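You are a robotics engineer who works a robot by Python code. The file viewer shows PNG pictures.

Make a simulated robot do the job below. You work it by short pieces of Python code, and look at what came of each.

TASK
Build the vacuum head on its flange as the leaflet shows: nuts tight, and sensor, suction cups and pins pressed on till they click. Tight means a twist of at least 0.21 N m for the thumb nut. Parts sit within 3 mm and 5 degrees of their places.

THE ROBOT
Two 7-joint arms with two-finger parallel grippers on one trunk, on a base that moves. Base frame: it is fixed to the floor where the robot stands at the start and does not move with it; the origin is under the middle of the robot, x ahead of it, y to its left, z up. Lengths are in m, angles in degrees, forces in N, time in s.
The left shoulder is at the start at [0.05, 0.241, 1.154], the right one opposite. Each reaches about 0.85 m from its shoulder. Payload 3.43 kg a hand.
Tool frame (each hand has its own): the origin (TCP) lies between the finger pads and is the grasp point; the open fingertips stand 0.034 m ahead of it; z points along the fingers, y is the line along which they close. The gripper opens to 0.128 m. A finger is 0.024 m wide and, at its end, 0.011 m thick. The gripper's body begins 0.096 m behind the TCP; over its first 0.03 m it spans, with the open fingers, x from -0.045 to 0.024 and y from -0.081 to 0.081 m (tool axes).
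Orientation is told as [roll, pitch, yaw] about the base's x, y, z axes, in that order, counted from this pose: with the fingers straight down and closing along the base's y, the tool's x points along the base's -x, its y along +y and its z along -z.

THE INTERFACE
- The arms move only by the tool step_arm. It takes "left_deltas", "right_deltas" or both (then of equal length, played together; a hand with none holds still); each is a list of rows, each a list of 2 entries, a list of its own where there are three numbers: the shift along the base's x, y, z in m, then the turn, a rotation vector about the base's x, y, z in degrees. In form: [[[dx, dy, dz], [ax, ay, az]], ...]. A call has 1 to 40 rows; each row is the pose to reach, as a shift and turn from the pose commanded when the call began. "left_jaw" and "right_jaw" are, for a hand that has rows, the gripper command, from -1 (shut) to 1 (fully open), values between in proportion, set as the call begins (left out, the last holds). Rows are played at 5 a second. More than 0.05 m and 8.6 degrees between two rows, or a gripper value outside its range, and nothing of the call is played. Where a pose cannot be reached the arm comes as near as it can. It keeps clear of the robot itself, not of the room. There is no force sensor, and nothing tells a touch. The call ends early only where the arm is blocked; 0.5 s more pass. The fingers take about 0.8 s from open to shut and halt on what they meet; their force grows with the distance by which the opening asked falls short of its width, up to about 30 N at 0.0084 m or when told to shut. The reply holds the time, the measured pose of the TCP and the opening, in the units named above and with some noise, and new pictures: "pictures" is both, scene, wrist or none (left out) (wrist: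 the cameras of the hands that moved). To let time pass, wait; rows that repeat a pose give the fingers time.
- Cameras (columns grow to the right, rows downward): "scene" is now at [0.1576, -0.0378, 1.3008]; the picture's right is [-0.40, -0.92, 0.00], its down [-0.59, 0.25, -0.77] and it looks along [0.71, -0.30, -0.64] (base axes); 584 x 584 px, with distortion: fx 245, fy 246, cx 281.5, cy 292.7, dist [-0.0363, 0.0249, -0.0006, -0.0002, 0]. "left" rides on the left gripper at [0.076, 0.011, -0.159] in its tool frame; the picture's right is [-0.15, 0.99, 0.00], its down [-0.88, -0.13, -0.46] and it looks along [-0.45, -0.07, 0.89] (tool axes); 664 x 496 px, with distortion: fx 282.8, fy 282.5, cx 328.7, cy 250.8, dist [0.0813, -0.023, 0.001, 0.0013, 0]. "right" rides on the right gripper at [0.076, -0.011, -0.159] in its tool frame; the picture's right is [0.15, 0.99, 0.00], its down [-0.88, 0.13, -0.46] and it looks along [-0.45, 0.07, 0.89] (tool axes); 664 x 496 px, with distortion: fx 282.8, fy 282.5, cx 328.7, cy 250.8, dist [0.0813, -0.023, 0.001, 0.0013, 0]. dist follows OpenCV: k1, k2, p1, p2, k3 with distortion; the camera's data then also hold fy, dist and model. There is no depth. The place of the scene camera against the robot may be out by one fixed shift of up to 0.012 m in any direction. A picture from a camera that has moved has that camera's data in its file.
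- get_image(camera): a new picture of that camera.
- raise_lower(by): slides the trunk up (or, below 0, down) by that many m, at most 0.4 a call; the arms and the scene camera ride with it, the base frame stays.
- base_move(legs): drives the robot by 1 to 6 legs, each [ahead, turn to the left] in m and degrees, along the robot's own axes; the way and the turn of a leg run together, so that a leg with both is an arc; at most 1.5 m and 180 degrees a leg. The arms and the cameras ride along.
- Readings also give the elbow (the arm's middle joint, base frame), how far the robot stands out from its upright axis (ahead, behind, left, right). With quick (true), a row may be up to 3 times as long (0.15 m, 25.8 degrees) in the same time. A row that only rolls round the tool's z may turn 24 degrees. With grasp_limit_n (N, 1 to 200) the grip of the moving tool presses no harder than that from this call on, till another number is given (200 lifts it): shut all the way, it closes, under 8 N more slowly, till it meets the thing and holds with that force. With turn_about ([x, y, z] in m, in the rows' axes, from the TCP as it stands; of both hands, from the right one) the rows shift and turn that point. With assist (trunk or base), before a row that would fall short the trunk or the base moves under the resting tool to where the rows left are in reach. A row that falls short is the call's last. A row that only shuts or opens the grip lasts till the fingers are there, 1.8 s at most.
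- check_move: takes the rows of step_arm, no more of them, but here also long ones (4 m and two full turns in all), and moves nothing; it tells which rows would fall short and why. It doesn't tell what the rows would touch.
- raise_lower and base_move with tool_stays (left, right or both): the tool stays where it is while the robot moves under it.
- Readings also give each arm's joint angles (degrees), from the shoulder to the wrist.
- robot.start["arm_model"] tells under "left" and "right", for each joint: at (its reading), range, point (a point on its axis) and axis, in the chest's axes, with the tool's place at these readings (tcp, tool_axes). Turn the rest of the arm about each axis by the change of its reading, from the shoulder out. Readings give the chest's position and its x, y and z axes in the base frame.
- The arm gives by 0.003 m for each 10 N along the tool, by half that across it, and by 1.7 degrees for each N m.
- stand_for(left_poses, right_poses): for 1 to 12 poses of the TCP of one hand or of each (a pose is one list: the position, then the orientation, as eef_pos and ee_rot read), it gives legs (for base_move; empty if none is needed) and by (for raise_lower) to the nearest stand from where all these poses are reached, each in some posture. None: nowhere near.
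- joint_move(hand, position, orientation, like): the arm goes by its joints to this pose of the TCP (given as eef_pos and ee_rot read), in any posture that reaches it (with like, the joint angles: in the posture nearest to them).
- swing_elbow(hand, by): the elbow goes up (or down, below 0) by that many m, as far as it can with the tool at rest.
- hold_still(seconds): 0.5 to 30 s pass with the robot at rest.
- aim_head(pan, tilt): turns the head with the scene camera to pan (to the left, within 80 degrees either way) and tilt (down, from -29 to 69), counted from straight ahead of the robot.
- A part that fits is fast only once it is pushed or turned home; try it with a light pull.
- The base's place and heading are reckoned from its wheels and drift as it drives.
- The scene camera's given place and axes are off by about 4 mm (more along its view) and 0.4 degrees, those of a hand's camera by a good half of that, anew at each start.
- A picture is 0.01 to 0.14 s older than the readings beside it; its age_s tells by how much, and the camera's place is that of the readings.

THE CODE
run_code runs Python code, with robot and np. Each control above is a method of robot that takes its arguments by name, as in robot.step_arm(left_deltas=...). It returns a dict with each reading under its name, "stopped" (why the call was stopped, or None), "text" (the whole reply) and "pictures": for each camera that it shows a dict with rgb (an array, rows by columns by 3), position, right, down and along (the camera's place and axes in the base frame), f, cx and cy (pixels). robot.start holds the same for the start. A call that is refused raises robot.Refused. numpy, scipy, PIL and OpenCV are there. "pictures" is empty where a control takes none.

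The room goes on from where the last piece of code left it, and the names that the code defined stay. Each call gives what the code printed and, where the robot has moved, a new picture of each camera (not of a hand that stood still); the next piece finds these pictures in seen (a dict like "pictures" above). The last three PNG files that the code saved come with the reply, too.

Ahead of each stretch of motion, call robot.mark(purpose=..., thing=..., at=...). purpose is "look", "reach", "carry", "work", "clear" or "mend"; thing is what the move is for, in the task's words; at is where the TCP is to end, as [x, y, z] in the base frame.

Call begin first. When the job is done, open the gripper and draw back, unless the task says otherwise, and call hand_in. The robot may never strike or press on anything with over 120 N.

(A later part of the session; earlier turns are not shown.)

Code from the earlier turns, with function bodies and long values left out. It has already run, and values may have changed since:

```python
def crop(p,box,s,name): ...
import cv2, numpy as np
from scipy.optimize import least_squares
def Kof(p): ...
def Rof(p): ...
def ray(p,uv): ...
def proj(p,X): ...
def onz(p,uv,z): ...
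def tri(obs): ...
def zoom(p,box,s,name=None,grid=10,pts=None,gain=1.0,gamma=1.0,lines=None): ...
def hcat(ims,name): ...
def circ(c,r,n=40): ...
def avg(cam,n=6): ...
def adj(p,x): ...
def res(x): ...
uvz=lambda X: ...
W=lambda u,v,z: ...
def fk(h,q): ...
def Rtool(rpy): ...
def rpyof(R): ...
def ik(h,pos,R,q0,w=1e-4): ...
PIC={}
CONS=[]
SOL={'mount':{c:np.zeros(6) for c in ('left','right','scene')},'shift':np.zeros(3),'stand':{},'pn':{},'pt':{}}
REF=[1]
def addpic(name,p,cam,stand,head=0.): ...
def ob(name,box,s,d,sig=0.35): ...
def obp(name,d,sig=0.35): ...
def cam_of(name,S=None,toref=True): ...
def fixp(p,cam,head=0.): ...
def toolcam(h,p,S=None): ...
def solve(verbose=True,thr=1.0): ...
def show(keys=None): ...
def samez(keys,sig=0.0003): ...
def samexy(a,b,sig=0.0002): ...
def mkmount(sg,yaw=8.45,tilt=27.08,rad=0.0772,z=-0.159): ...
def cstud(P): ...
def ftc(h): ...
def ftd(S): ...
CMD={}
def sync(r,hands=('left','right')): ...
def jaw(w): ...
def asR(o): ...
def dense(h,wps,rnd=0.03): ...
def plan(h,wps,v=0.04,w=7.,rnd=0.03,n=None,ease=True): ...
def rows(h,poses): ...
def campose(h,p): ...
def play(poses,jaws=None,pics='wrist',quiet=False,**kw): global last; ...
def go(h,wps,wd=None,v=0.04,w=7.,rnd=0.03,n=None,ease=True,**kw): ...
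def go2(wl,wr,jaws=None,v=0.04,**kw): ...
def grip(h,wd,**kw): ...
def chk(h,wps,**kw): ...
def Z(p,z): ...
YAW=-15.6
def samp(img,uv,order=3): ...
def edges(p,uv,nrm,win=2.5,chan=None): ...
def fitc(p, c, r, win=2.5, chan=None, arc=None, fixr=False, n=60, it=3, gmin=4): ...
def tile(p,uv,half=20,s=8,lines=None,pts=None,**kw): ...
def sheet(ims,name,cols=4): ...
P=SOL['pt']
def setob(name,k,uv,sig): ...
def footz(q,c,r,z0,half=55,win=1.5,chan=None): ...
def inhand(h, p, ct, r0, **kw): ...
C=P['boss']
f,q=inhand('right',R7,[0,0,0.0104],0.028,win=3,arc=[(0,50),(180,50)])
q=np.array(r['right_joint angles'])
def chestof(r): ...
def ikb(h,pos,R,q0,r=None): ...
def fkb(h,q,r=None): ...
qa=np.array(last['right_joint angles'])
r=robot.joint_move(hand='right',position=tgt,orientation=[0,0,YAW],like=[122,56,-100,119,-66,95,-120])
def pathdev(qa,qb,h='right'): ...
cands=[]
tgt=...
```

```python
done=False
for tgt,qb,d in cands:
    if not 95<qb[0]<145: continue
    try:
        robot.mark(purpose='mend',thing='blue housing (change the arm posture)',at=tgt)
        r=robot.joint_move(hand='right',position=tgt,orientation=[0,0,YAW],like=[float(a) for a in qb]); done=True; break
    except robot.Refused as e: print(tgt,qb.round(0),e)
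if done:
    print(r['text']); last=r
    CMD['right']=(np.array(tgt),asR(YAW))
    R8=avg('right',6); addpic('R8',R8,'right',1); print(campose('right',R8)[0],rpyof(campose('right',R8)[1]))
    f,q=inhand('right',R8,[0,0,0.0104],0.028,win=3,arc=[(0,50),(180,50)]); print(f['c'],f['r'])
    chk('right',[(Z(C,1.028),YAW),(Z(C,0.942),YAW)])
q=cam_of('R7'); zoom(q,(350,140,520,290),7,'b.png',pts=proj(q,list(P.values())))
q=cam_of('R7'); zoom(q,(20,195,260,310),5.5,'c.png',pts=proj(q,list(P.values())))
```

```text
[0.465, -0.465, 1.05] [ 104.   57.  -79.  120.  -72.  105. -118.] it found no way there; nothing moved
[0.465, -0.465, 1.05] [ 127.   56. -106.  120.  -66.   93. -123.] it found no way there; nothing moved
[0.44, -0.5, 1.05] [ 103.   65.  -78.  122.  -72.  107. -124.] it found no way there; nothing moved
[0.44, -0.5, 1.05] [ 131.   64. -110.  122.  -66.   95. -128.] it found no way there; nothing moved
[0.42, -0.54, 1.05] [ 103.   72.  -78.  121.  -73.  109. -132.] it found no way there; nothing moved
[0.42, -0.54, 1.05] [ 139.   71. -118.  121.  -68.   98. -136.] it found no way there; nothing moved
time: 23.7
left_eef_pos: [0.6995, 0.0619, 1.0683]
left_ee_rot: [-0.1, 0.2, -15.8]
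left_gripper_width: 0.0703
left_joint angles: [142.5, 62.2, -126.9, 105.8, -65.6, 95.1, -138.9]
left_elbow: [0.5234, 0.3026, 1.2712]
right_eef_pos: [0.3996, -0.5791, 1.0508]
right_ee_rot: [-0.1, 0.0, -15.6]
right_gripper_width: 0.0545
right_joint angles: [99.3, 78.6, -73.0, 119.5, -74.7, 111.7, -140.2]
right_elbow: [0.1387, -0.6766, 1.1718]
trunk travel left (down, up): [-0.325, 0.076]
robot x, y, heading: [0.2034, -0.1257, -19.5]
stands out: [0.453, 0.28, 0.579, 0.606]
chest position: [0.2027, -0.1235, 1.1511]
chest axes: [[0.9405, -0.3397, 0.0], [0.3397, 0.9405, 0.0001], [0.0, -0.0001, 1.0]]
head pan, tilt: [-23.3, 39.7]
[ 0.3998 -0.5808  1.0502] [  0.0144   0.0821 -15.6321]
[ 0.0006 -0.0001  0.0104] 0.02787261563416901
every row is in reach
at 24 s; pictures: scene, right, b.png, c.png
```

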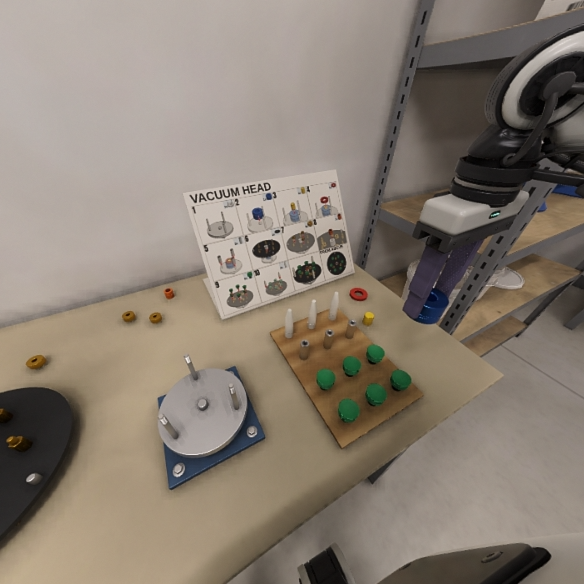

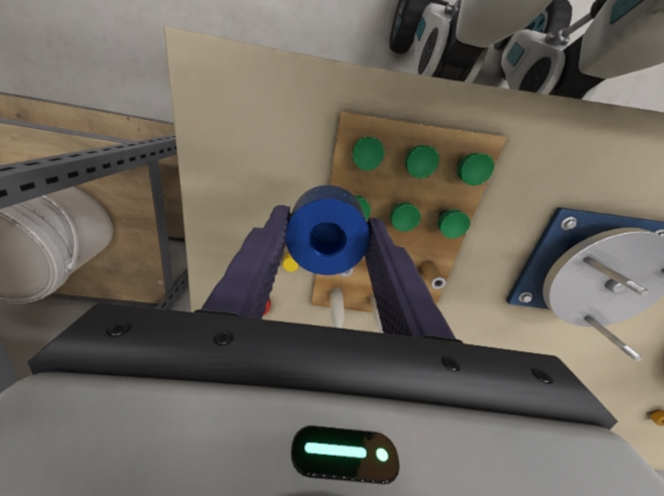

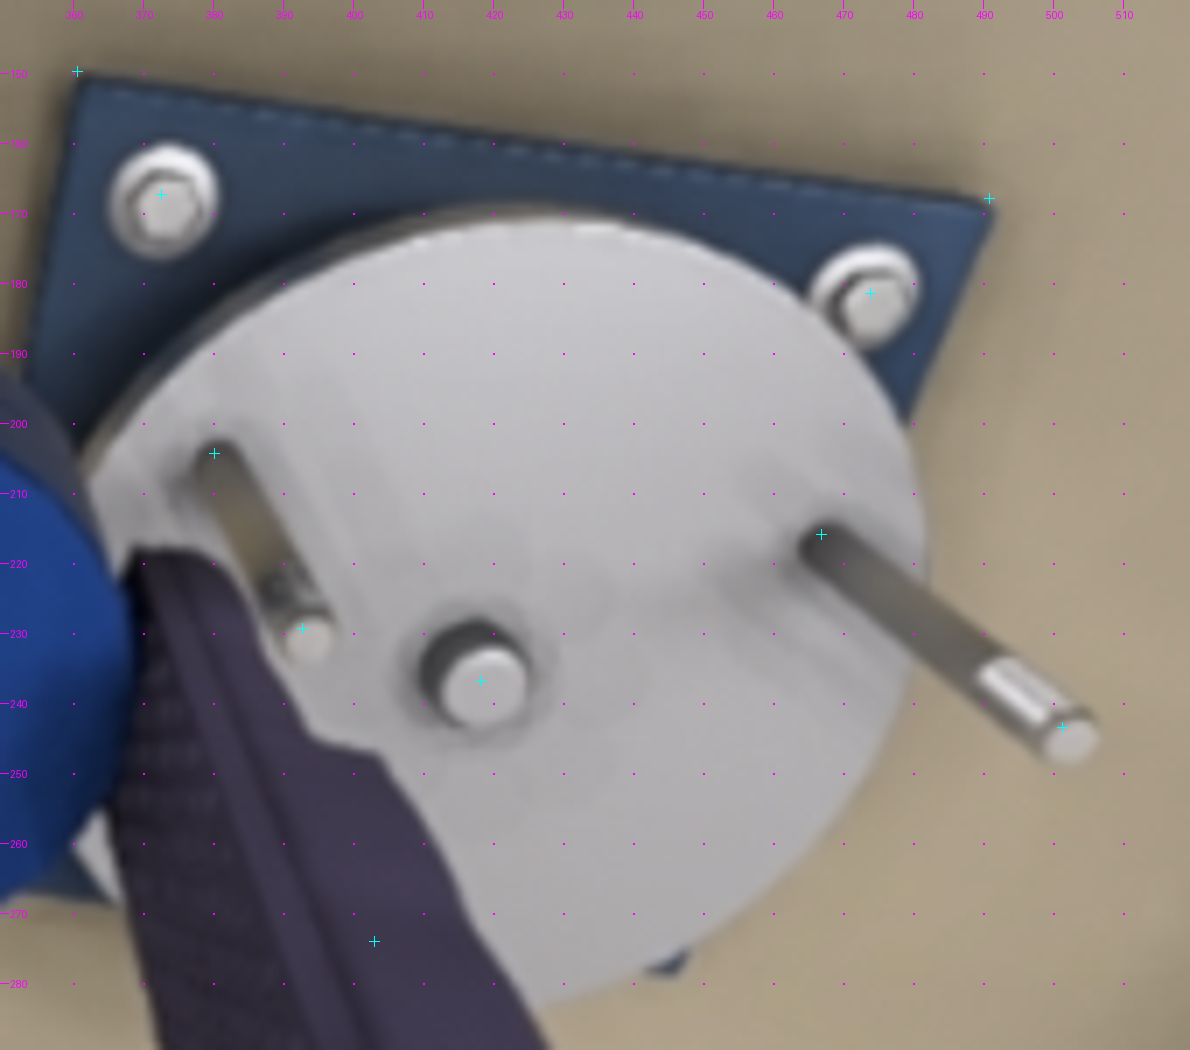

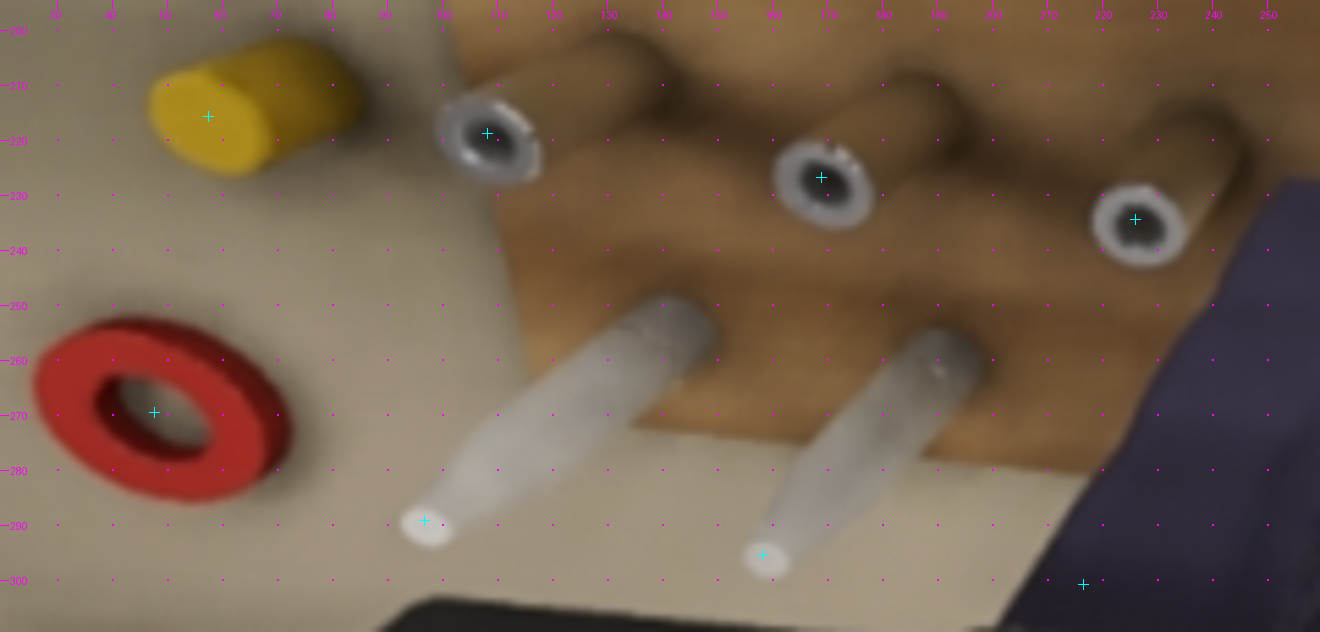

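```python
ob('R7',(350,140),7,{'boltR':(163,207),'boltL':(874,303),'boss':(485,687),'stA':(309,639),'stB':(1071,738)})
ob('R7',(20,195),5.5,{'sp1':(1140,226),'sp2':(824,185),'sp3':(489,141),'pin2':(766,559),'pin3':(427,527)})
PIC['R7']['sig']=(0.001,0.1)
def chkok(h,wps,**kw):
    t=robot.check_move(**{h+'_deltas':rows(h,plan(h,wps,**kw))})['text']
    assert t.startswith('every row'),t
robot.mark(purpose='carry',thing='blue housing',at=[C[0],C[1],0.942])
wp=[(Z(C,1.04),YAW),(Z(C,0.961),YAW)]
chkok('right',wp,rnd=0.02)
r=go('right',wp,rnd=0.02); print(r['right_joint angles'],r['chest position'])
R9=avg('right',6); addpic('R9',R9,'right',1)
f,q=inhand('right',R9,[0,0,0.0104],0.028,win=3,arc=[(0,50),(180,50)]); print(f['c'],f['r'])
q=cam_of('R9'); zoom(q,(210,90,450,300),5.5,'a.png',pts=proj(q,list(P.values())),lines=[f['E']])
```

```text
right t=26.9 cmd [ 0.5675 -0.2459  0.961 ] err [-0.2 -1.5 -1.8] rot [-0.1, 0.0, -15.6] w 0.0545 camerr [ 1.34 -1.75 -0.03] [ 0.04 -0.06  0.01]
[97.9, 13.0, -90.3, 100.7, -82.1, 90.0, -96.6] [0.2021, -0.124, 1.1514]
[ 0.0002 -0.      0.0104] 0.027637255559309466
at 27 s; pictures: scene, right, a.png
```

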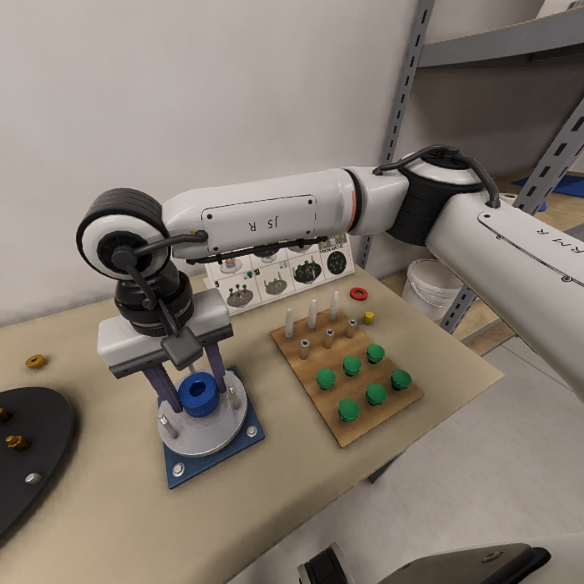

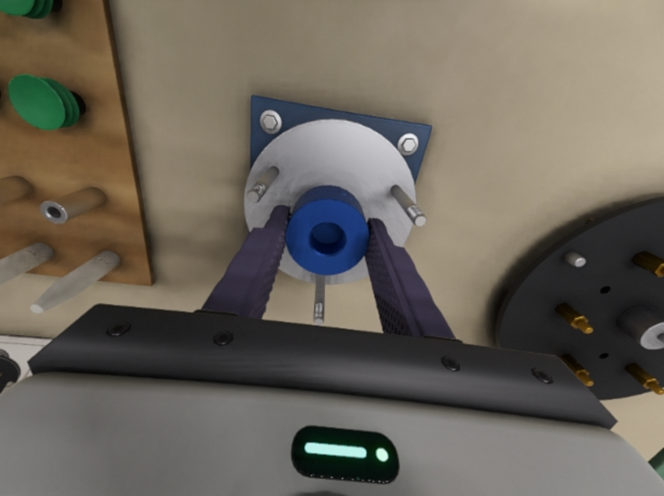

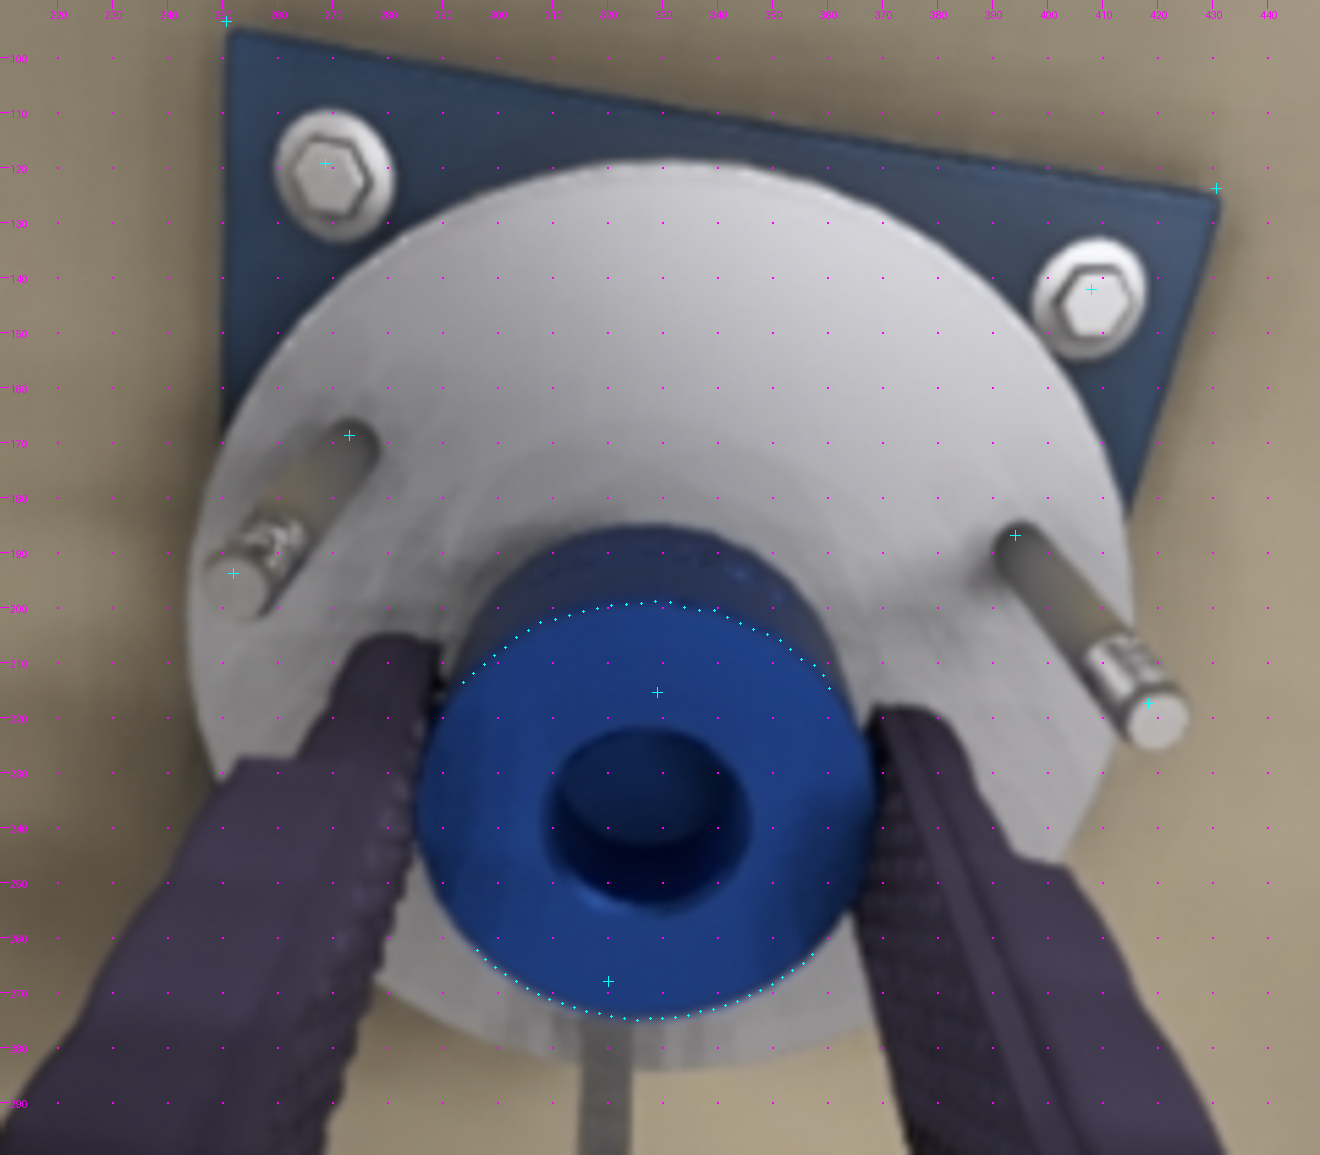

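```python
ob('R9',(210,90),5.5,{'boltR':(328,177),'boltL':(1095,301),'stA':(236,590),'stB':(1157,720)},0.3)
ob('R9',(210,90),5.5,{'stA0':(352,449),'stB0':(1020,551)},0.7)
P['flg']=Z(P['boss'],P['stA0'][2]); ims=[]
for n,arc in (('R9',[(180,100),(0,20)]),('R7',[(100,100)]),('L1',None),('S1',None),('R1',[(130,110)]),('L2',[(180,70)]),('R8',[(200,100)])):
    q=cam_of(n); f=fitc(q,P['flg'],0.075,win=3.5,arc=arc,n=90); print(n,f['c'],round(f['r']*1e3,2),round(f['rms'],2),f['n'])
    ims.append(tile(q,f['uv'],100,2,lines=[f['E']],grid=0))
sheet(ims,'a.png',4)
q=cam_of('R8'); zoom(q,(495,195,664,370),6.5,'b.png',pts=proj(q,list(P.values())))
q=cam_of('R9'); hcat([zoom(q,(20,180,160,330),5,pts=proj(q,list(P.values()))),zoom(q,(530,230,664,410),4.2,pts=proj(q,list(P.values())))],'c.png')
```

```text
R9 [ 0.5665 -0.2458  0.8986] 73.39 0.21 66
R7 [ 0.5677 -0.247   0.8986] 71.7 0.12 64
L1 [ 0.5639 -0.2452  0.8986] 73.1 0.36 57
S1 [ 0.5671 -0.2461  0.8986] 70.13 0.15 88
R1 [ 0.5668 -0.2464  0.8986] 69.69 0.18 85
L2 [ 0.5682 -0.2513  0.8986] 76.18 0.38 66
R8 [ 0.5678 -0.2457  0.8986] 70.45 0.18 88
at 27 s; pictures: a.png, b.png, c.png
```

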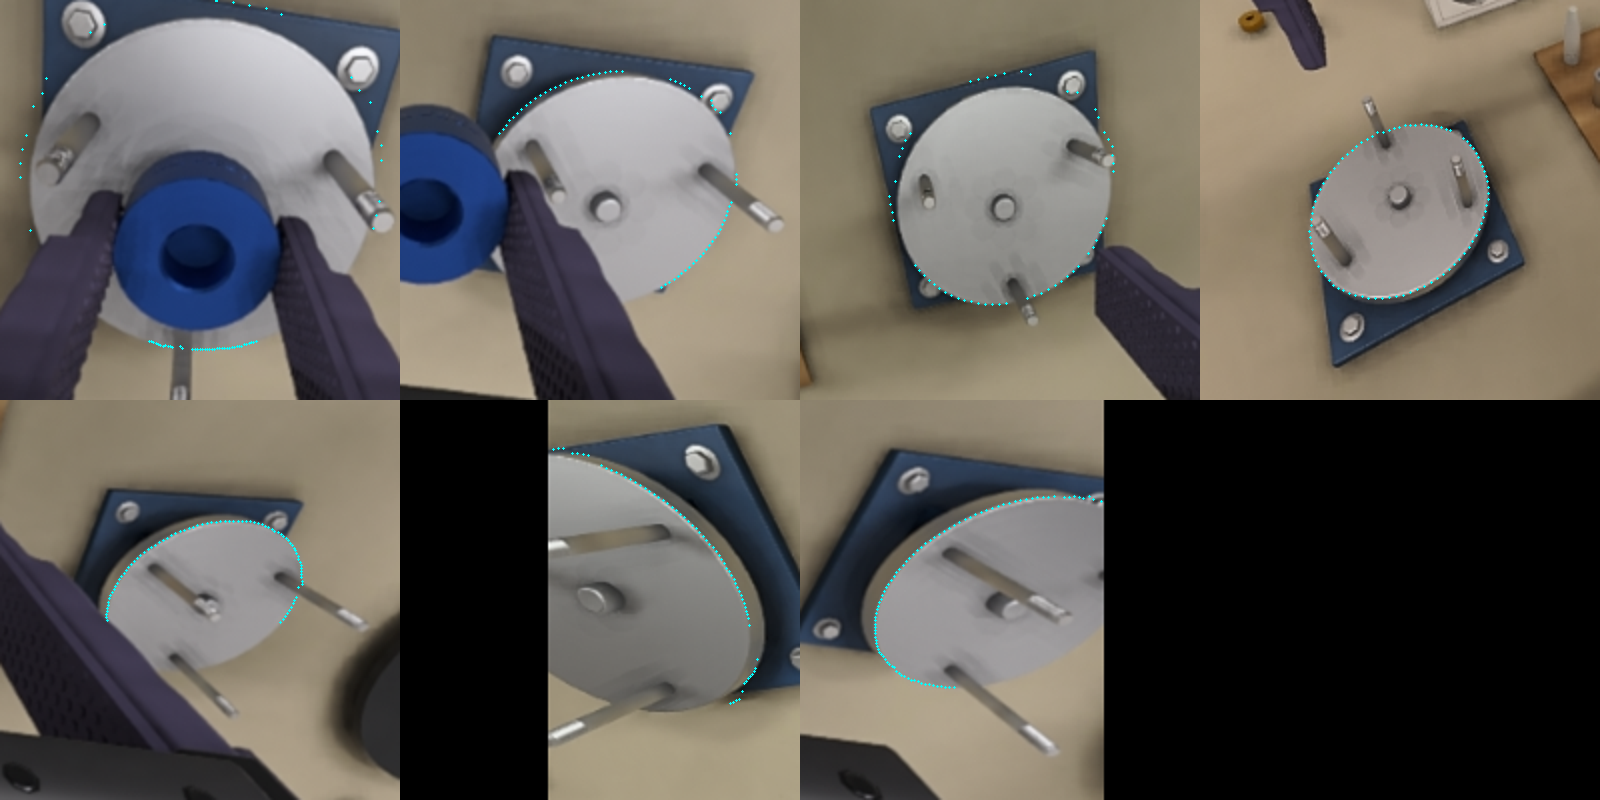

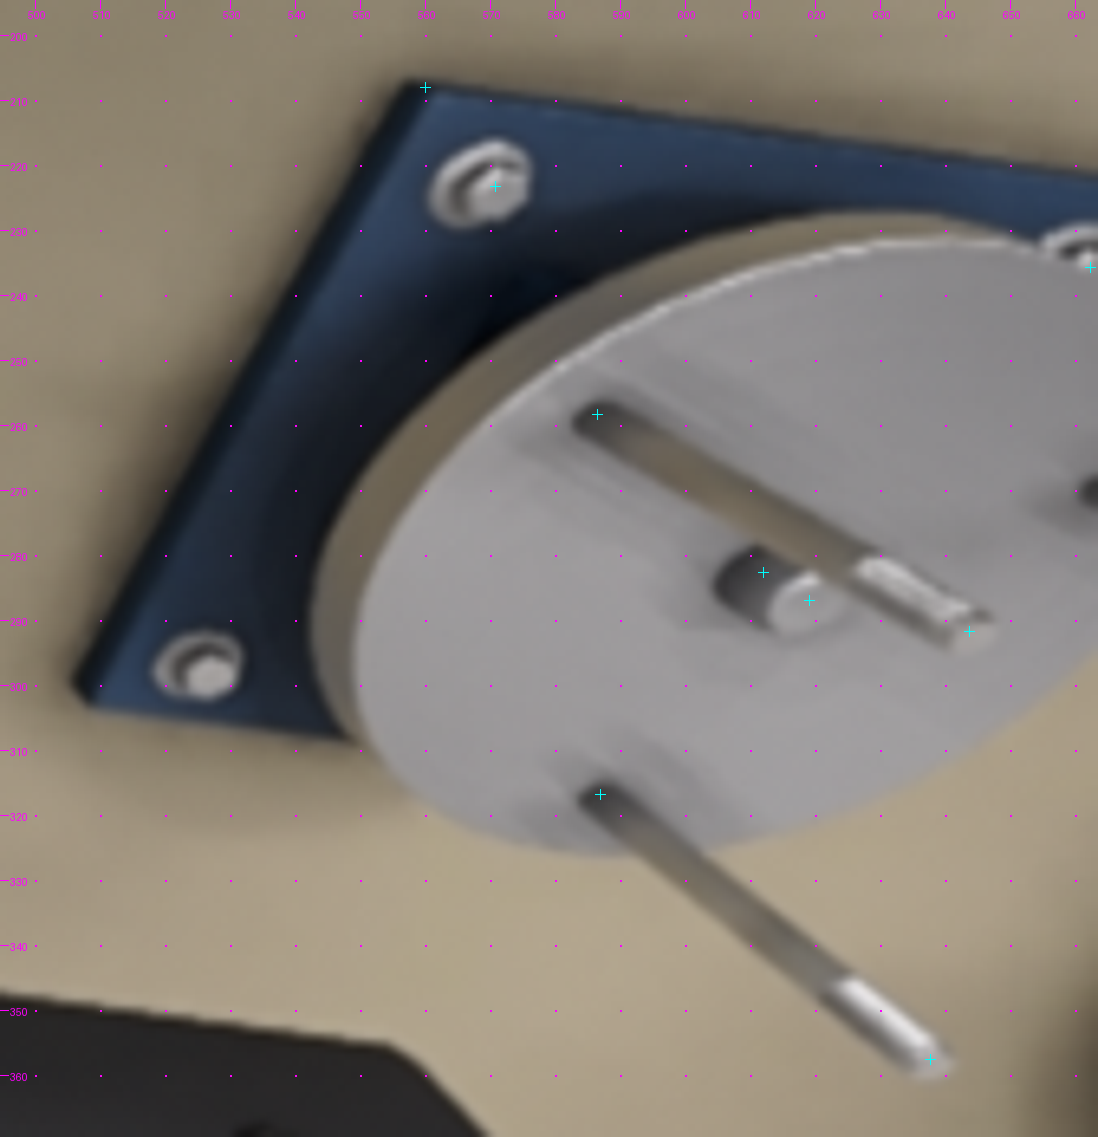

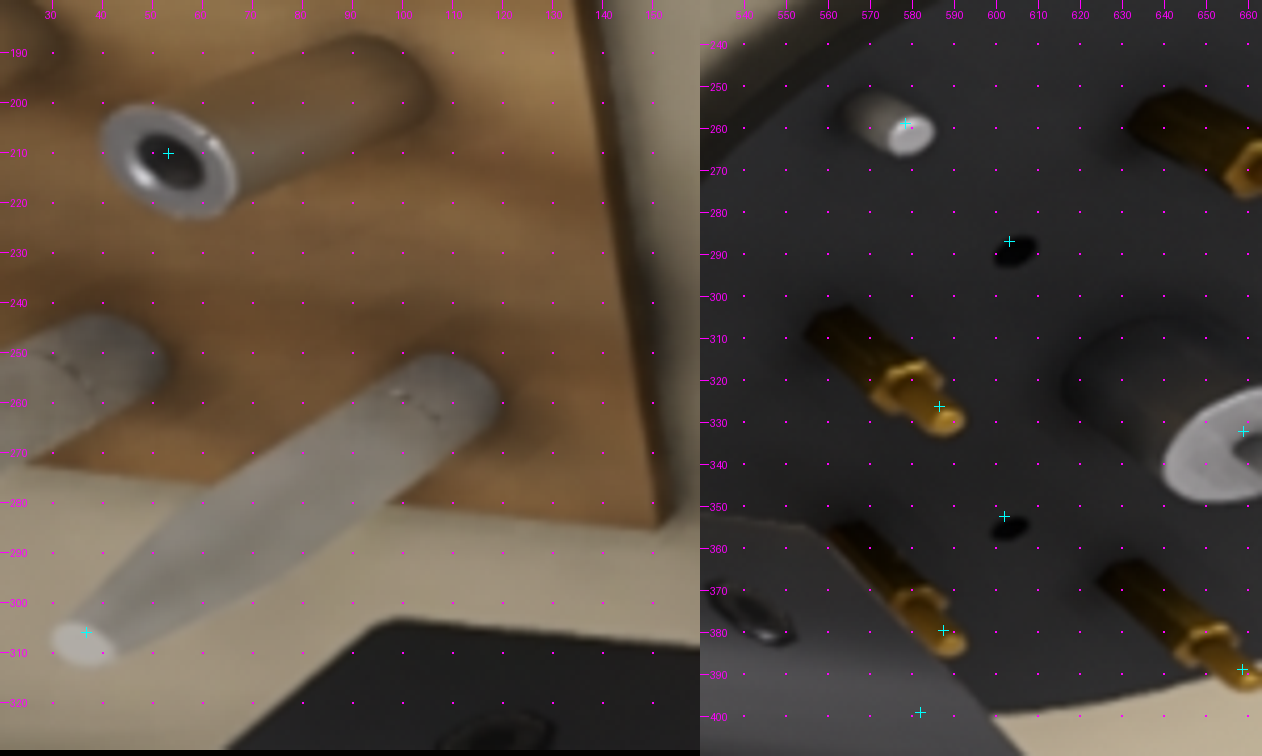

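```python
ims=[]
for n,arc in (('R9',[(180,95),(180,95),(0,20)]),('R7',[(110,110)]),('L1',None),('S1',None),('R1',[(130,110)]),('R8',[(200,100)])):
    q=cam_of(n); f=fitc(q,P['flg'],0.070,win=3.,arc=arc,n=90); print(n,f['c'],round(f['r']*1e3,2),round(f['rms'],2),f['n'])
    ims.append(tile(q,f['uv'],100,2,lines=[f['E']],grid=0)); setob(n,'flg',f['uv'],0.25 if n in('R9','L1','R7') else 0.5)
sheet(ims,'a.png',3)
CONS.append(lambda P:np.r_[P['flg'][:2]-P['boss'][:2],P['flg'][2]-P['stA0'][2]]/1e-4)
ob('R8',(495,195),6.5,{'boltR':(499,188),'boss':(806,604),'stA':(969,635),'stC':(932,1063),'stA0':(598,418),'stC0':(602,797)},0.5)
ob('R9',(20,180),5,{'sp1':(170,161),'pin1':(83,644)},0.4)
ob('R9',(530,230),4.2,{'pgA':(211,135),'hA':(315,251),'hC':(309,528),'n270':(245,421),'n330':(250,644)},0.5)
for n,ks in (('R7','123456'),('R8','12345')):
    q=cam_of(n)
    for i in ks:
        k='cup'+i; f=fitc(q,P[k],0.0167,arc=(0,115),win=3); setob(n,k,f['uv'],0.3)
for n in ('R7','R1','S1'):
    f=fitc(cam_of(n),P['ring'],0.0215,arc=(0,100) if n!='R1' else (180,140),win=3); print(n,f['c'],f['r']); 
    if n=='R7': setob(n,'ring',f['uv'],0.4)
f=fitc(cam_of('R7'),P['yel'],0.0105); setob('R7','yel',f['uv'],0.3)
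for n in PIC: PIC[n]['sig']=(0.0008,0.07)
s=solve(); show(['yel','ring','boss','flg','stA','stB','stC','board_FL','sp1','sp2','sp3','cup1','pin1','hA','hB','hC','hub'])
for n,v in SOL['pn'].items(): print(n,(v[:3]*1e3).round(2),np.degrees(v[3:]).round(3))
def truepose(name):
    h=PIC[name]['cam']; q=cam_of(name); t=toolcam(h,q); Rt=Rof(q)@Rof(t).T; return q['position']-Rt@t['position'],Rt
tp,tR=truepose('R9'); print('true',tp,rpyof(tR),'cmd',CMD['right'][0])
f,q=inhand('right',R9,[0,0,0.0104],0.028,win=3,arc=[(0,50),(180,50)]); print(f['c'],f['r'])
f2,q=inhand('right',R9,[0,0,0.0104],0.012,win=3); print(f2['c'],f2['r'])
f3,q=inhand('right',R9,[0,0,0.0442],0.028,win=3,arc=(180,60),fixr=True); print(f3['c'],f3['r'])
print('offset',(P['boss']-(tp+tR@(f['c']+[0,0,0.034])))*1e3)
```

```text
R9 [ 0.5696 -0.2458  0.8986] 70.39 0.09 88
R7 [ 0.5688 -0.2456  0.8986] 69.88 0.1 83
L1 [ 0.5676 -0.2462  0.8986] 69.89 0.1 86
S1 [ 0.5671 -0.2461  0.8986] 70.13 0.15 88
R1 [ 0.5668 -0.2464  0.8986] 69.68 0.17 85
R8 [ 0.5678 -0.2457  0.8986] 70.43 0.17 88
R7 [ 0.5803 -0.7193  0.8593] 0.02390576961171131
R1 [ 0.5755 -0.7156  0.8593] 0.025090613879110428
S1 [ 0.5793 -0.7186  0.8593] 0.02349732860165926
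cost 149.3 dof 369
left [-3.32 -0.09  4.52] [-0.16  -0.148 -0.028] sd [0.4  0.59 1.42]
right [ 0.7  -1.61 -2.58] [-0.147  0.121 -0.014] sd [0.38 0.56 1.45]
scene [-0.21  0.73  3.57] [-0.224 -0.438  0.088] sd [2.69 2.7  3.89]
shift [ 2.1625  0.0761 -5.5562] stand {0: array([ 0.0031, -0.0024,  0.0051])}
yel [ 0.5048 -0.6448  0.8781] [0.91 0.66 1.49]
ring [ 0.5778 -0.7169  0.86  ] [1.24 1.52 1.98]
boss [ 0.5679 -0.2457  0.9081] [0.83 0.49 1.44]
flg [ 0.5679 -0.2457  0.8988] [0.83 0.5  1.44]
stA [ 0.5287 -0.2842  0.967 ] [0.81 0.48 1.4 ]
stB [ 0.5542 -0.1923  0.967 ] [0.84 0.52 1.4 ]
stC [ 0.6209 -0.2604  0.967 ] [0.87 0.51 1.4 ]
board_FL [ 0.3816 -0.3748  0.8569] [0.85 0.58 1.48]
sp1 [ 0.54   -0.456   0.9037] [0.85 0.52 1.42]
sp2 [ 0.5238 -0.5137  0.9037] [0.87 0.55 1.43]
sp3 [ 0.5075 -0.5712  0.9037] [0.89 0.68 1.45]
cup1 [ 0.4057 -0.4182  0.8913] [0.81 0.5  1.42]
pin1 [ 0.6023 -0.4735  0.9394] [0.92 0.69 1.47]
hA [0.6902 0.0136 0.8754] [1.02 0.75 1.54]
hB [0.7159 0.1056 0.8754] [1.13 0.93 1.54]
hC [0.7826 0.0371 0.8754] [1.17 0.83 1.54]
hub [0.7295 0.0524 0.9011] [1.35 0.88 2.76]
L0 [ 0.61 -0.02  0.35] [-0.012 -0.039  0.01 ]
L1 [ 0.45  0.21 -0.18] [ 0.009 -0.018  0.004]
R0 [0.43 0.59 0.95] [ 0.058 -0.052 -0.016]
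R1 [-0.2   0.07  0.36] [-0.005 -0.025 -0.076]
S0 [-1.04 -0.56  0.02] [ 0.001  0.053 -0.015]
S1 [ 0.86 -0.01 -0.26] [-0.009 -0.035  0.047]
L2 [ 0.23 -0.24  0.14] [-0.009 -0.007 -0.011]
R2 [-0.28  0.18 -0.41] [-0.021  0.009  0.06 ]
S2 [0.34 0.17 0.14] [ 0.012 -0.018 -0.017]
R7 [-0.68 -0.32 -0.29] [ 0.032  0.025 -0.035]
R8 [ 0.05 -0.09  0.1 ] [-0.011 -0.012  0.032]
R9 [-0.79  0.02 -0.93] [-0.023  0.066  0.046]
true [ 0.5679 -0.2477  0.96  ] [  0.0124   0.013  -15.5473] cmd [ 0.5675 -0.2459  0.961 ]
[ 0.0003 -0.0001  0.0104] 0.02760418724254632
[ 0.0013 -0.0002  0.0104] 0.01192863007378759
[ 0.0004 -0.0002  0.0442] 0.028
offset [ 0.3478  2.0025 -7.4333]
at 27 s; pictures: a.png
```

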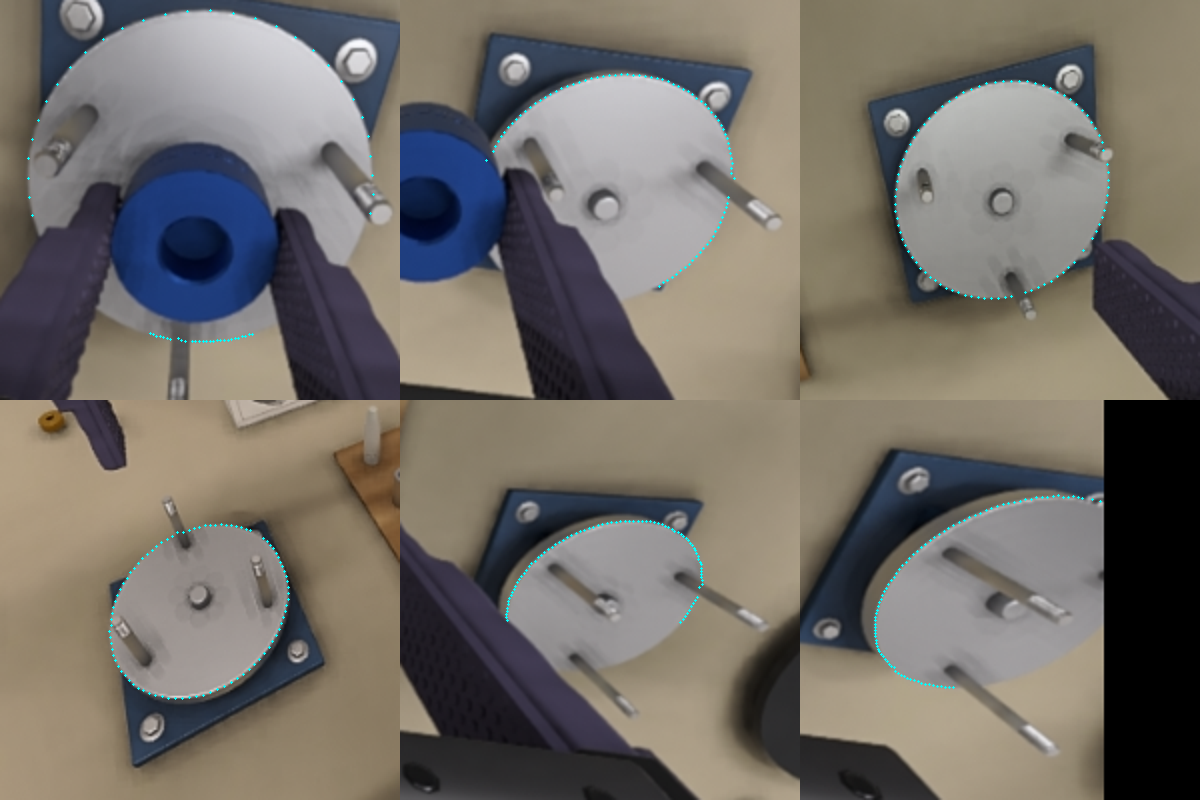

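```python
p0=CMD['right'][0]; d=np.array([0.00035,0.002,0])
r=go('right',[(p0+d+[0,0,-0.003],None),(p0+d+[0,0,-0.017],None)],v=0.004,rnd=0.002)
R10=avg('right',6)
lib6=r'''
def resect(name,obs,sig=(0.001,0.06)):
    # obs: list of (X, uv, sigma); fits the picture's own pose noise only
    X=np.array([o[0] for o in obs]); UV=np.array([o[1] for o in obs]); SG=np.array([o[2] for o in obs])[:,None]
    def f(x):
        SOL['pn'][name]=x; e=((proj(cam_of(name),X)-UV)/SG).ravel()
        return np.r_[np.sign(e)*np.sqrt(4*(np.sqrt(1+e*e/2)-1)),x[:3]/sig[0],x[3:]/np.radians(sig[1])]
    s=least_squares(f,SOL['pn'].get(name,np.zeros(6)),x_scale=1e-3); SOL['pn'][name]=s.x
    return (proj(cam_of(name),X)-UV)
def resect_edges(name,circles,sig=(0.001,0.06),win=3.,verbose=True):
    # circles: list of (centre, radius, arc, chan); fits the pose to the edge points
    E=None
    for it in range(3):
        q=cam_of(name); items=[]
        for c,r,arc,chan in circles:
            c=np.array(c); d=c-q['position']; a0=np.arctan2(d[1],d[0])
            arcs=[(0,175)] if arc is None else ([arc] if np.isscalar(arc[0]) else arc)
            t=np.concatenate([np.radians(np.linspace(m-hf,m+hf,max(4,int(hf/4)))) for m,hf in arcs])+a0
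            e=np.c_[np.cos(t),np.sin(t),0*t]; X=c+r*e; uv=proj(q,X); T=proj(q,X+1e-4*np.c_[-e[:,1],e[:,0],0*t])-uv
            N=np.c_[T[:,1],-T[:,0]]; N/=np.linalg.norm(N,axis=1)[:,None]; N*=np.sign(((proj(q,X+1e-4*e)-uv)*N).sum(1))[:,None]
            ins=(uv[:,0]>6)&(uv[:,0]<657)&(uv[:,1]>6)&(uv[:,1]<480)
            if ins.sum()<3: continue
            X,uv,N=X[ins],uv[ins],N[ins]
            Ee,g=edges(q,uv,N,win if it==0 else 1.5,chan); m=g>6; items.append((X[m],Ee[m],N[m]))
        X=np.concatenate([i[0] for i in items]); E=np.concatenate([i[1] for i in items]); N=np.concatenate([i[2] for i in items])
        def f(x):
            SOL['pn'][name]=x; e=((proj(cam_of(name),X)-E)*N).sum(1)/0.4
            return np.r_[np.sign(e)*np.sqrt(np.log1p(e*e)),x[:3]/sig[0],x[3:]/np.radians(sig[1])]
        s=least_squares(f,SOL['pn'].get(name,np.zeros(6)),x_scale=1e-3); SOL['pn'][name]=s.x
    if verbose: print(name,'pn',(s.x[:3]*1e3).round(2),np.degrees(s.x[3:]).round(3),'n',len(X),'med px',round(float(np.median(np.abs(s.fun[:-6])))*0.4,2))
    return E
def truepose(name):
    h=PIC[name]['cam']; q=cam_of(name); t=toolcam(h,q); Rt=Rof(q)@Rof(t).T; return q['position']-Rt@t['position'],Rt
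def inhand(h,p,ct,r0,**kw):
    q=toolcam(h,p); return fitc(q,ct,r0,**kw),q
NP=[100]
def shot(h,n=6,stand=None):
    NP[0]+=1; name=h[0].upper()+str(NP[0]); addpic(name,avg(h,n),h,REF[0] if stand is None else stand,np.degrees(np.arctan2(last['chest axes'][0][1],last['chest axes'][0][0]))); PIC[name]['sig']=(0.0008,0.07)
    if h in CMD: PIC[name]['cmd']=CMD[h]
    return name
def report(name):
    tp,tR=truepose(name); c=PIC[name].get('cmd',CMD[PIC[name]['cam']]); print(name,'true',tp,rpyof(tR).round(2),'true-cmd',((tp-c[0])*1e3).round(2)); return tp,tR
'''
open('lib6.py','w').write(lib6); exec(lib6)
n=shot('right')
FLG=[(P['flg'],0.070,[(180,95),(0,18)],None)]
E=resect_edges(n,FLG); tp,tR=report(n)
f,q=inhand('right',PIC[n]['p'],[0,0,0.0104],0.028,win=3,arc=[(0,50),(180,50)]); print(f['c'],f['r'])
q=cam_of(n); zoom(q,(210,90,450,300),5,'a.png',pts=proj(q,list(P.values())),lines=[f['E'],E])
```

```text
right t=28.5 cmd [ 0.5679 -0.2439  0.944 ] err [-0.4 -0.4 -1.1] rot [-0.2, 0.0, -15.6] w 0.0545 camerr [ 0.58 -0.89  1.97] [-0.06 -0.05  0.12]
R101 pn [-0.52 -0.32 -0.95] [-0.001  0.015 -0.002] n 25 med px 0.14
R101 true [ 0.5679 -0.2452  0.945 ] [ -0.05  -0.05 -15.48] true-cmd [ 0.02 -1.21  1.  ]
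[ 0.0003 -0.0001  0.0104] 0.027621598674675608
at 29 s; pictures: scene, right, a.png
```

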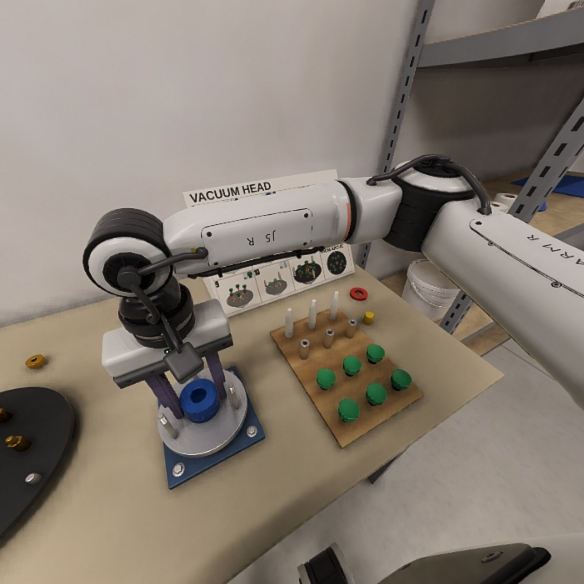

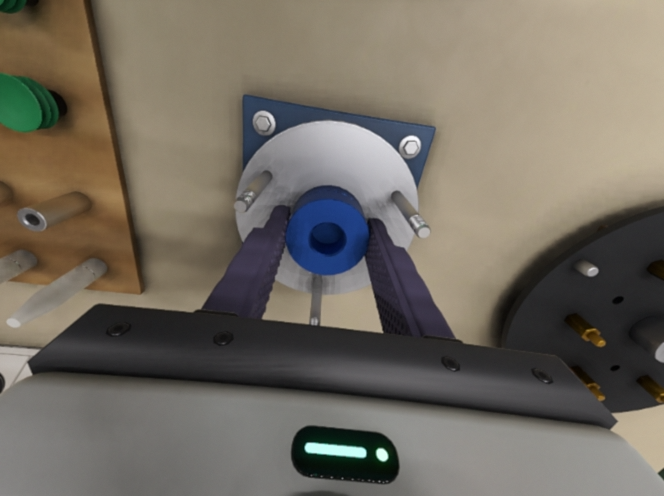

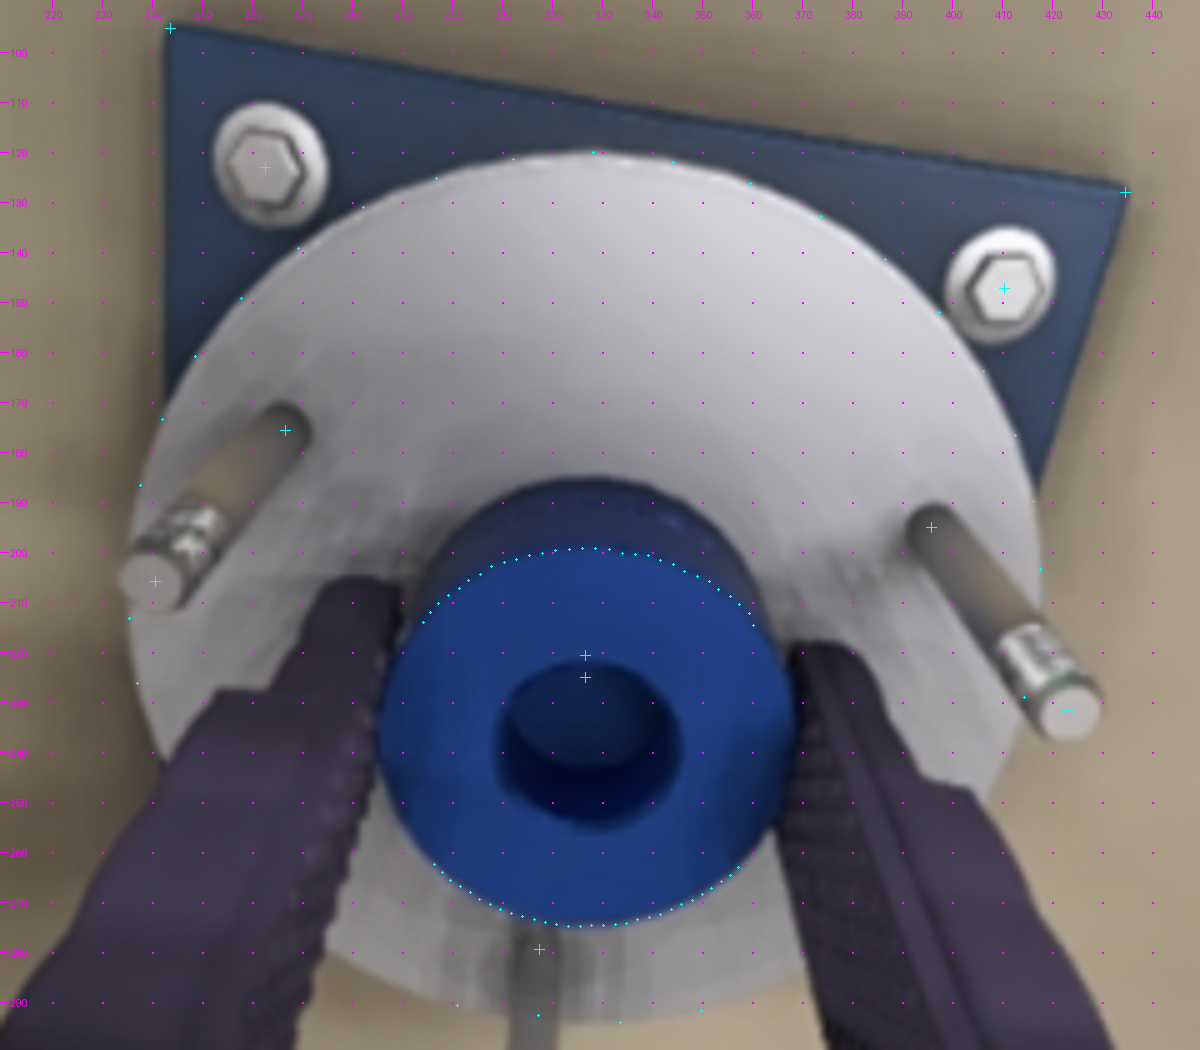

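```python
p0=CMD['right'][0]
r=go('right',[(p0+[0,0,-0.0022],None)],v=0.003)
n=shot('right'); E=resect_edges(n,FLG); tp,tR=report(n)
robot.mark(purpose='clear',thing='blue housing',at=[C[0],C[1],1.03])
r=grip('right',0.068)
n=shot('right'); E=resect_edges(n,FLG); tp,tR=report(n)
q=cam_of(n); f=fitc(q,Z(P['boss'],0.933),0.028,win=3,arc=[(0,60),(180,60)]); print(f['c'],f['r'],P['boss'])
zoom(q,(210,90,450,300),5,'a.png',pts=proj(q,list(P.values())),lines=[f['E'],E])
```

```text
right t=29.0 cmd [ 0.5679 -0.2439  0.9418] err [0.4 0.6 0.6] rot [-0.2, 0.1, -15.5] w 0.0545 camerr [ 0.43 -0.58  0.46] [-0.08  0.19  0.08]
R102 pn [ 0.2 -0.5  1.3] [-0.007 -0.01  -0.002] n 25 med px 0.12
R102 true [ 0.5685 -0.245   0.9436] [ -0.13   0.15 -15.52] true-cmd [ 0.65 -1.11  1.78]
right t=30.0 cmd [ 0.5679 -0.2439  0.9418] err [ 0.3 -0.2 -0.2] rot [-0.2, 0.1, -15.5] w 0.0678 camerr [ 0.42 -1.07  0.56] [-0.14  0.12  0.14]
R103 pn [-0.04  0.48  0.53] [0.005 0.002 0.002] n 25 med px 0.09
R103 true [ 0.5682 -0.2445  0.9429] [ -0.16   0.08 -15.45] true-cmd [ 0.38 -0.57  1.09]
[ 0.5682 -0.2452  0.933 ] 0.027608184635902363 [ 0.5679 -0.2457  0.9081]
at 30 s; pictures: scene, right, a.png
```

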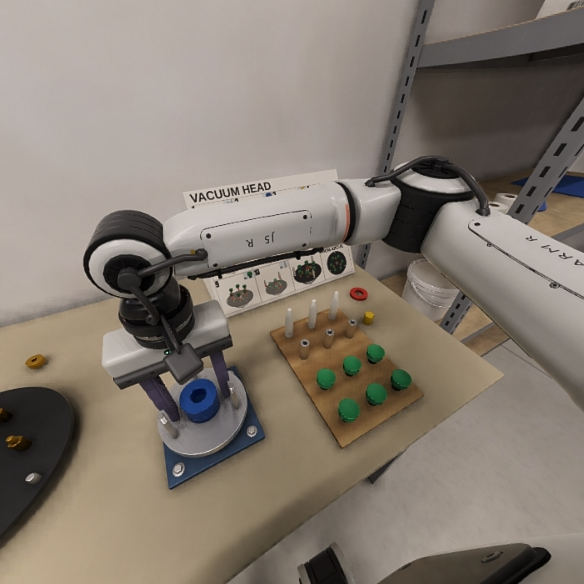

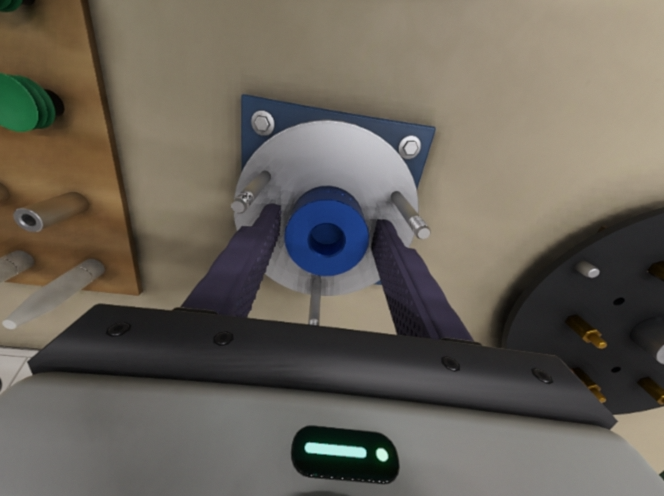

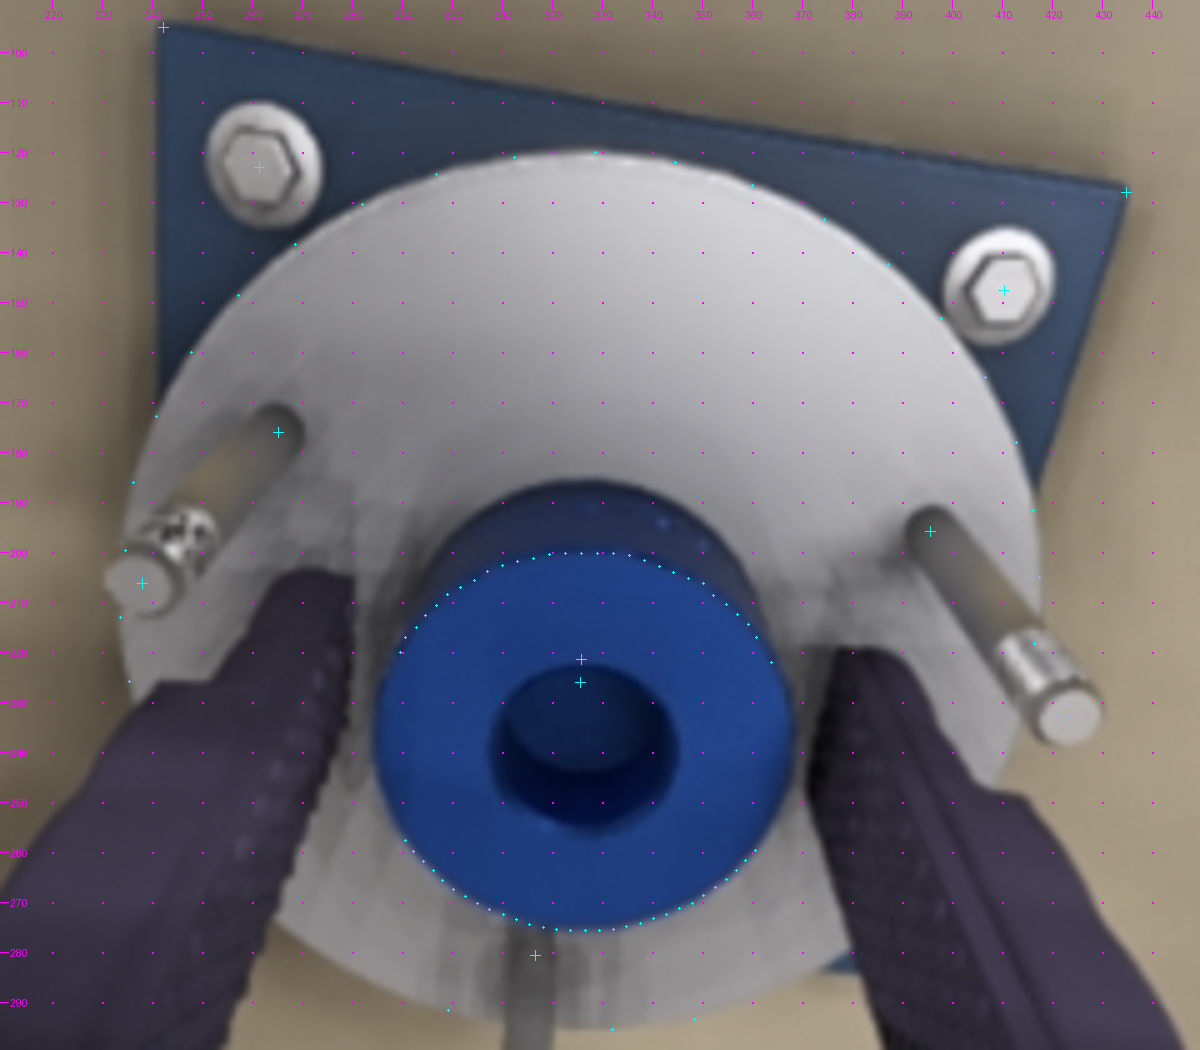

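```python
HZ=0.9328
OFF={'right':np.array([0.0003,-0.0008,0.0008]),'left':np.zeros(3)}
Y=P['yel']; tg=Z(Y,0.903)-OFF['right']
p0=CMD['right'][0]
wp=[(Z(p0,1.025),YAW),(Z(tg,1.0),YAW),(tg,YAW)]
chkok('right',wp,rnd=0.03)
robot.mark(purpose='reach',thing='yellow filter',at=list(tg))
ps=plan('right',wp,rnd=0.03)
k=next(i for i,p in enumerate(ps) if p[0][2]>1.0)+1
r=play({'right':ps[:k]},pics='none'); r=play({'right':ps[k:]},{'right':0.046}); print(r['right_joint angles'])
n=shot('right'); q=cam_of(n); f=fitc(q,Y,0.0105,win=4); print(f['c'],f['r'],Y); tp,tR=report(n); print(tR.T@(f['c']-tp))
```

```text
right t=31.2 cmd [ 0.5657 -0.2577  1.0211] err [-0.5  0.5  0.7] rot [-0.1, 0.0, -15.5] w 0.0678
right t=34.5 cmd [ 0.5045 -0.644   0.9022] err [ 0.8  1.  -0.5] rot [-0.1, 0.1, -15.5] w 0.046 camerr [1.4  0.77 0.96] [-0.11  0.12  0.05]
[89.1, 66.5, -91.6, 96.3, -90.7, 87.7, -154.5]
[ 0.5048 -0.6436  0.8781] 0.010914522981769478 [ 0.5048 -0.6448  0.8781]
R104 true [ 0.5059 -0.6432  0.9032] [ -0.14   0.08 -15.55] true-cmd [1.4  0.77 0.96]
[ 0.0009 -0.0006  0.025 ]
at 34 s; pictures: scene, right
```

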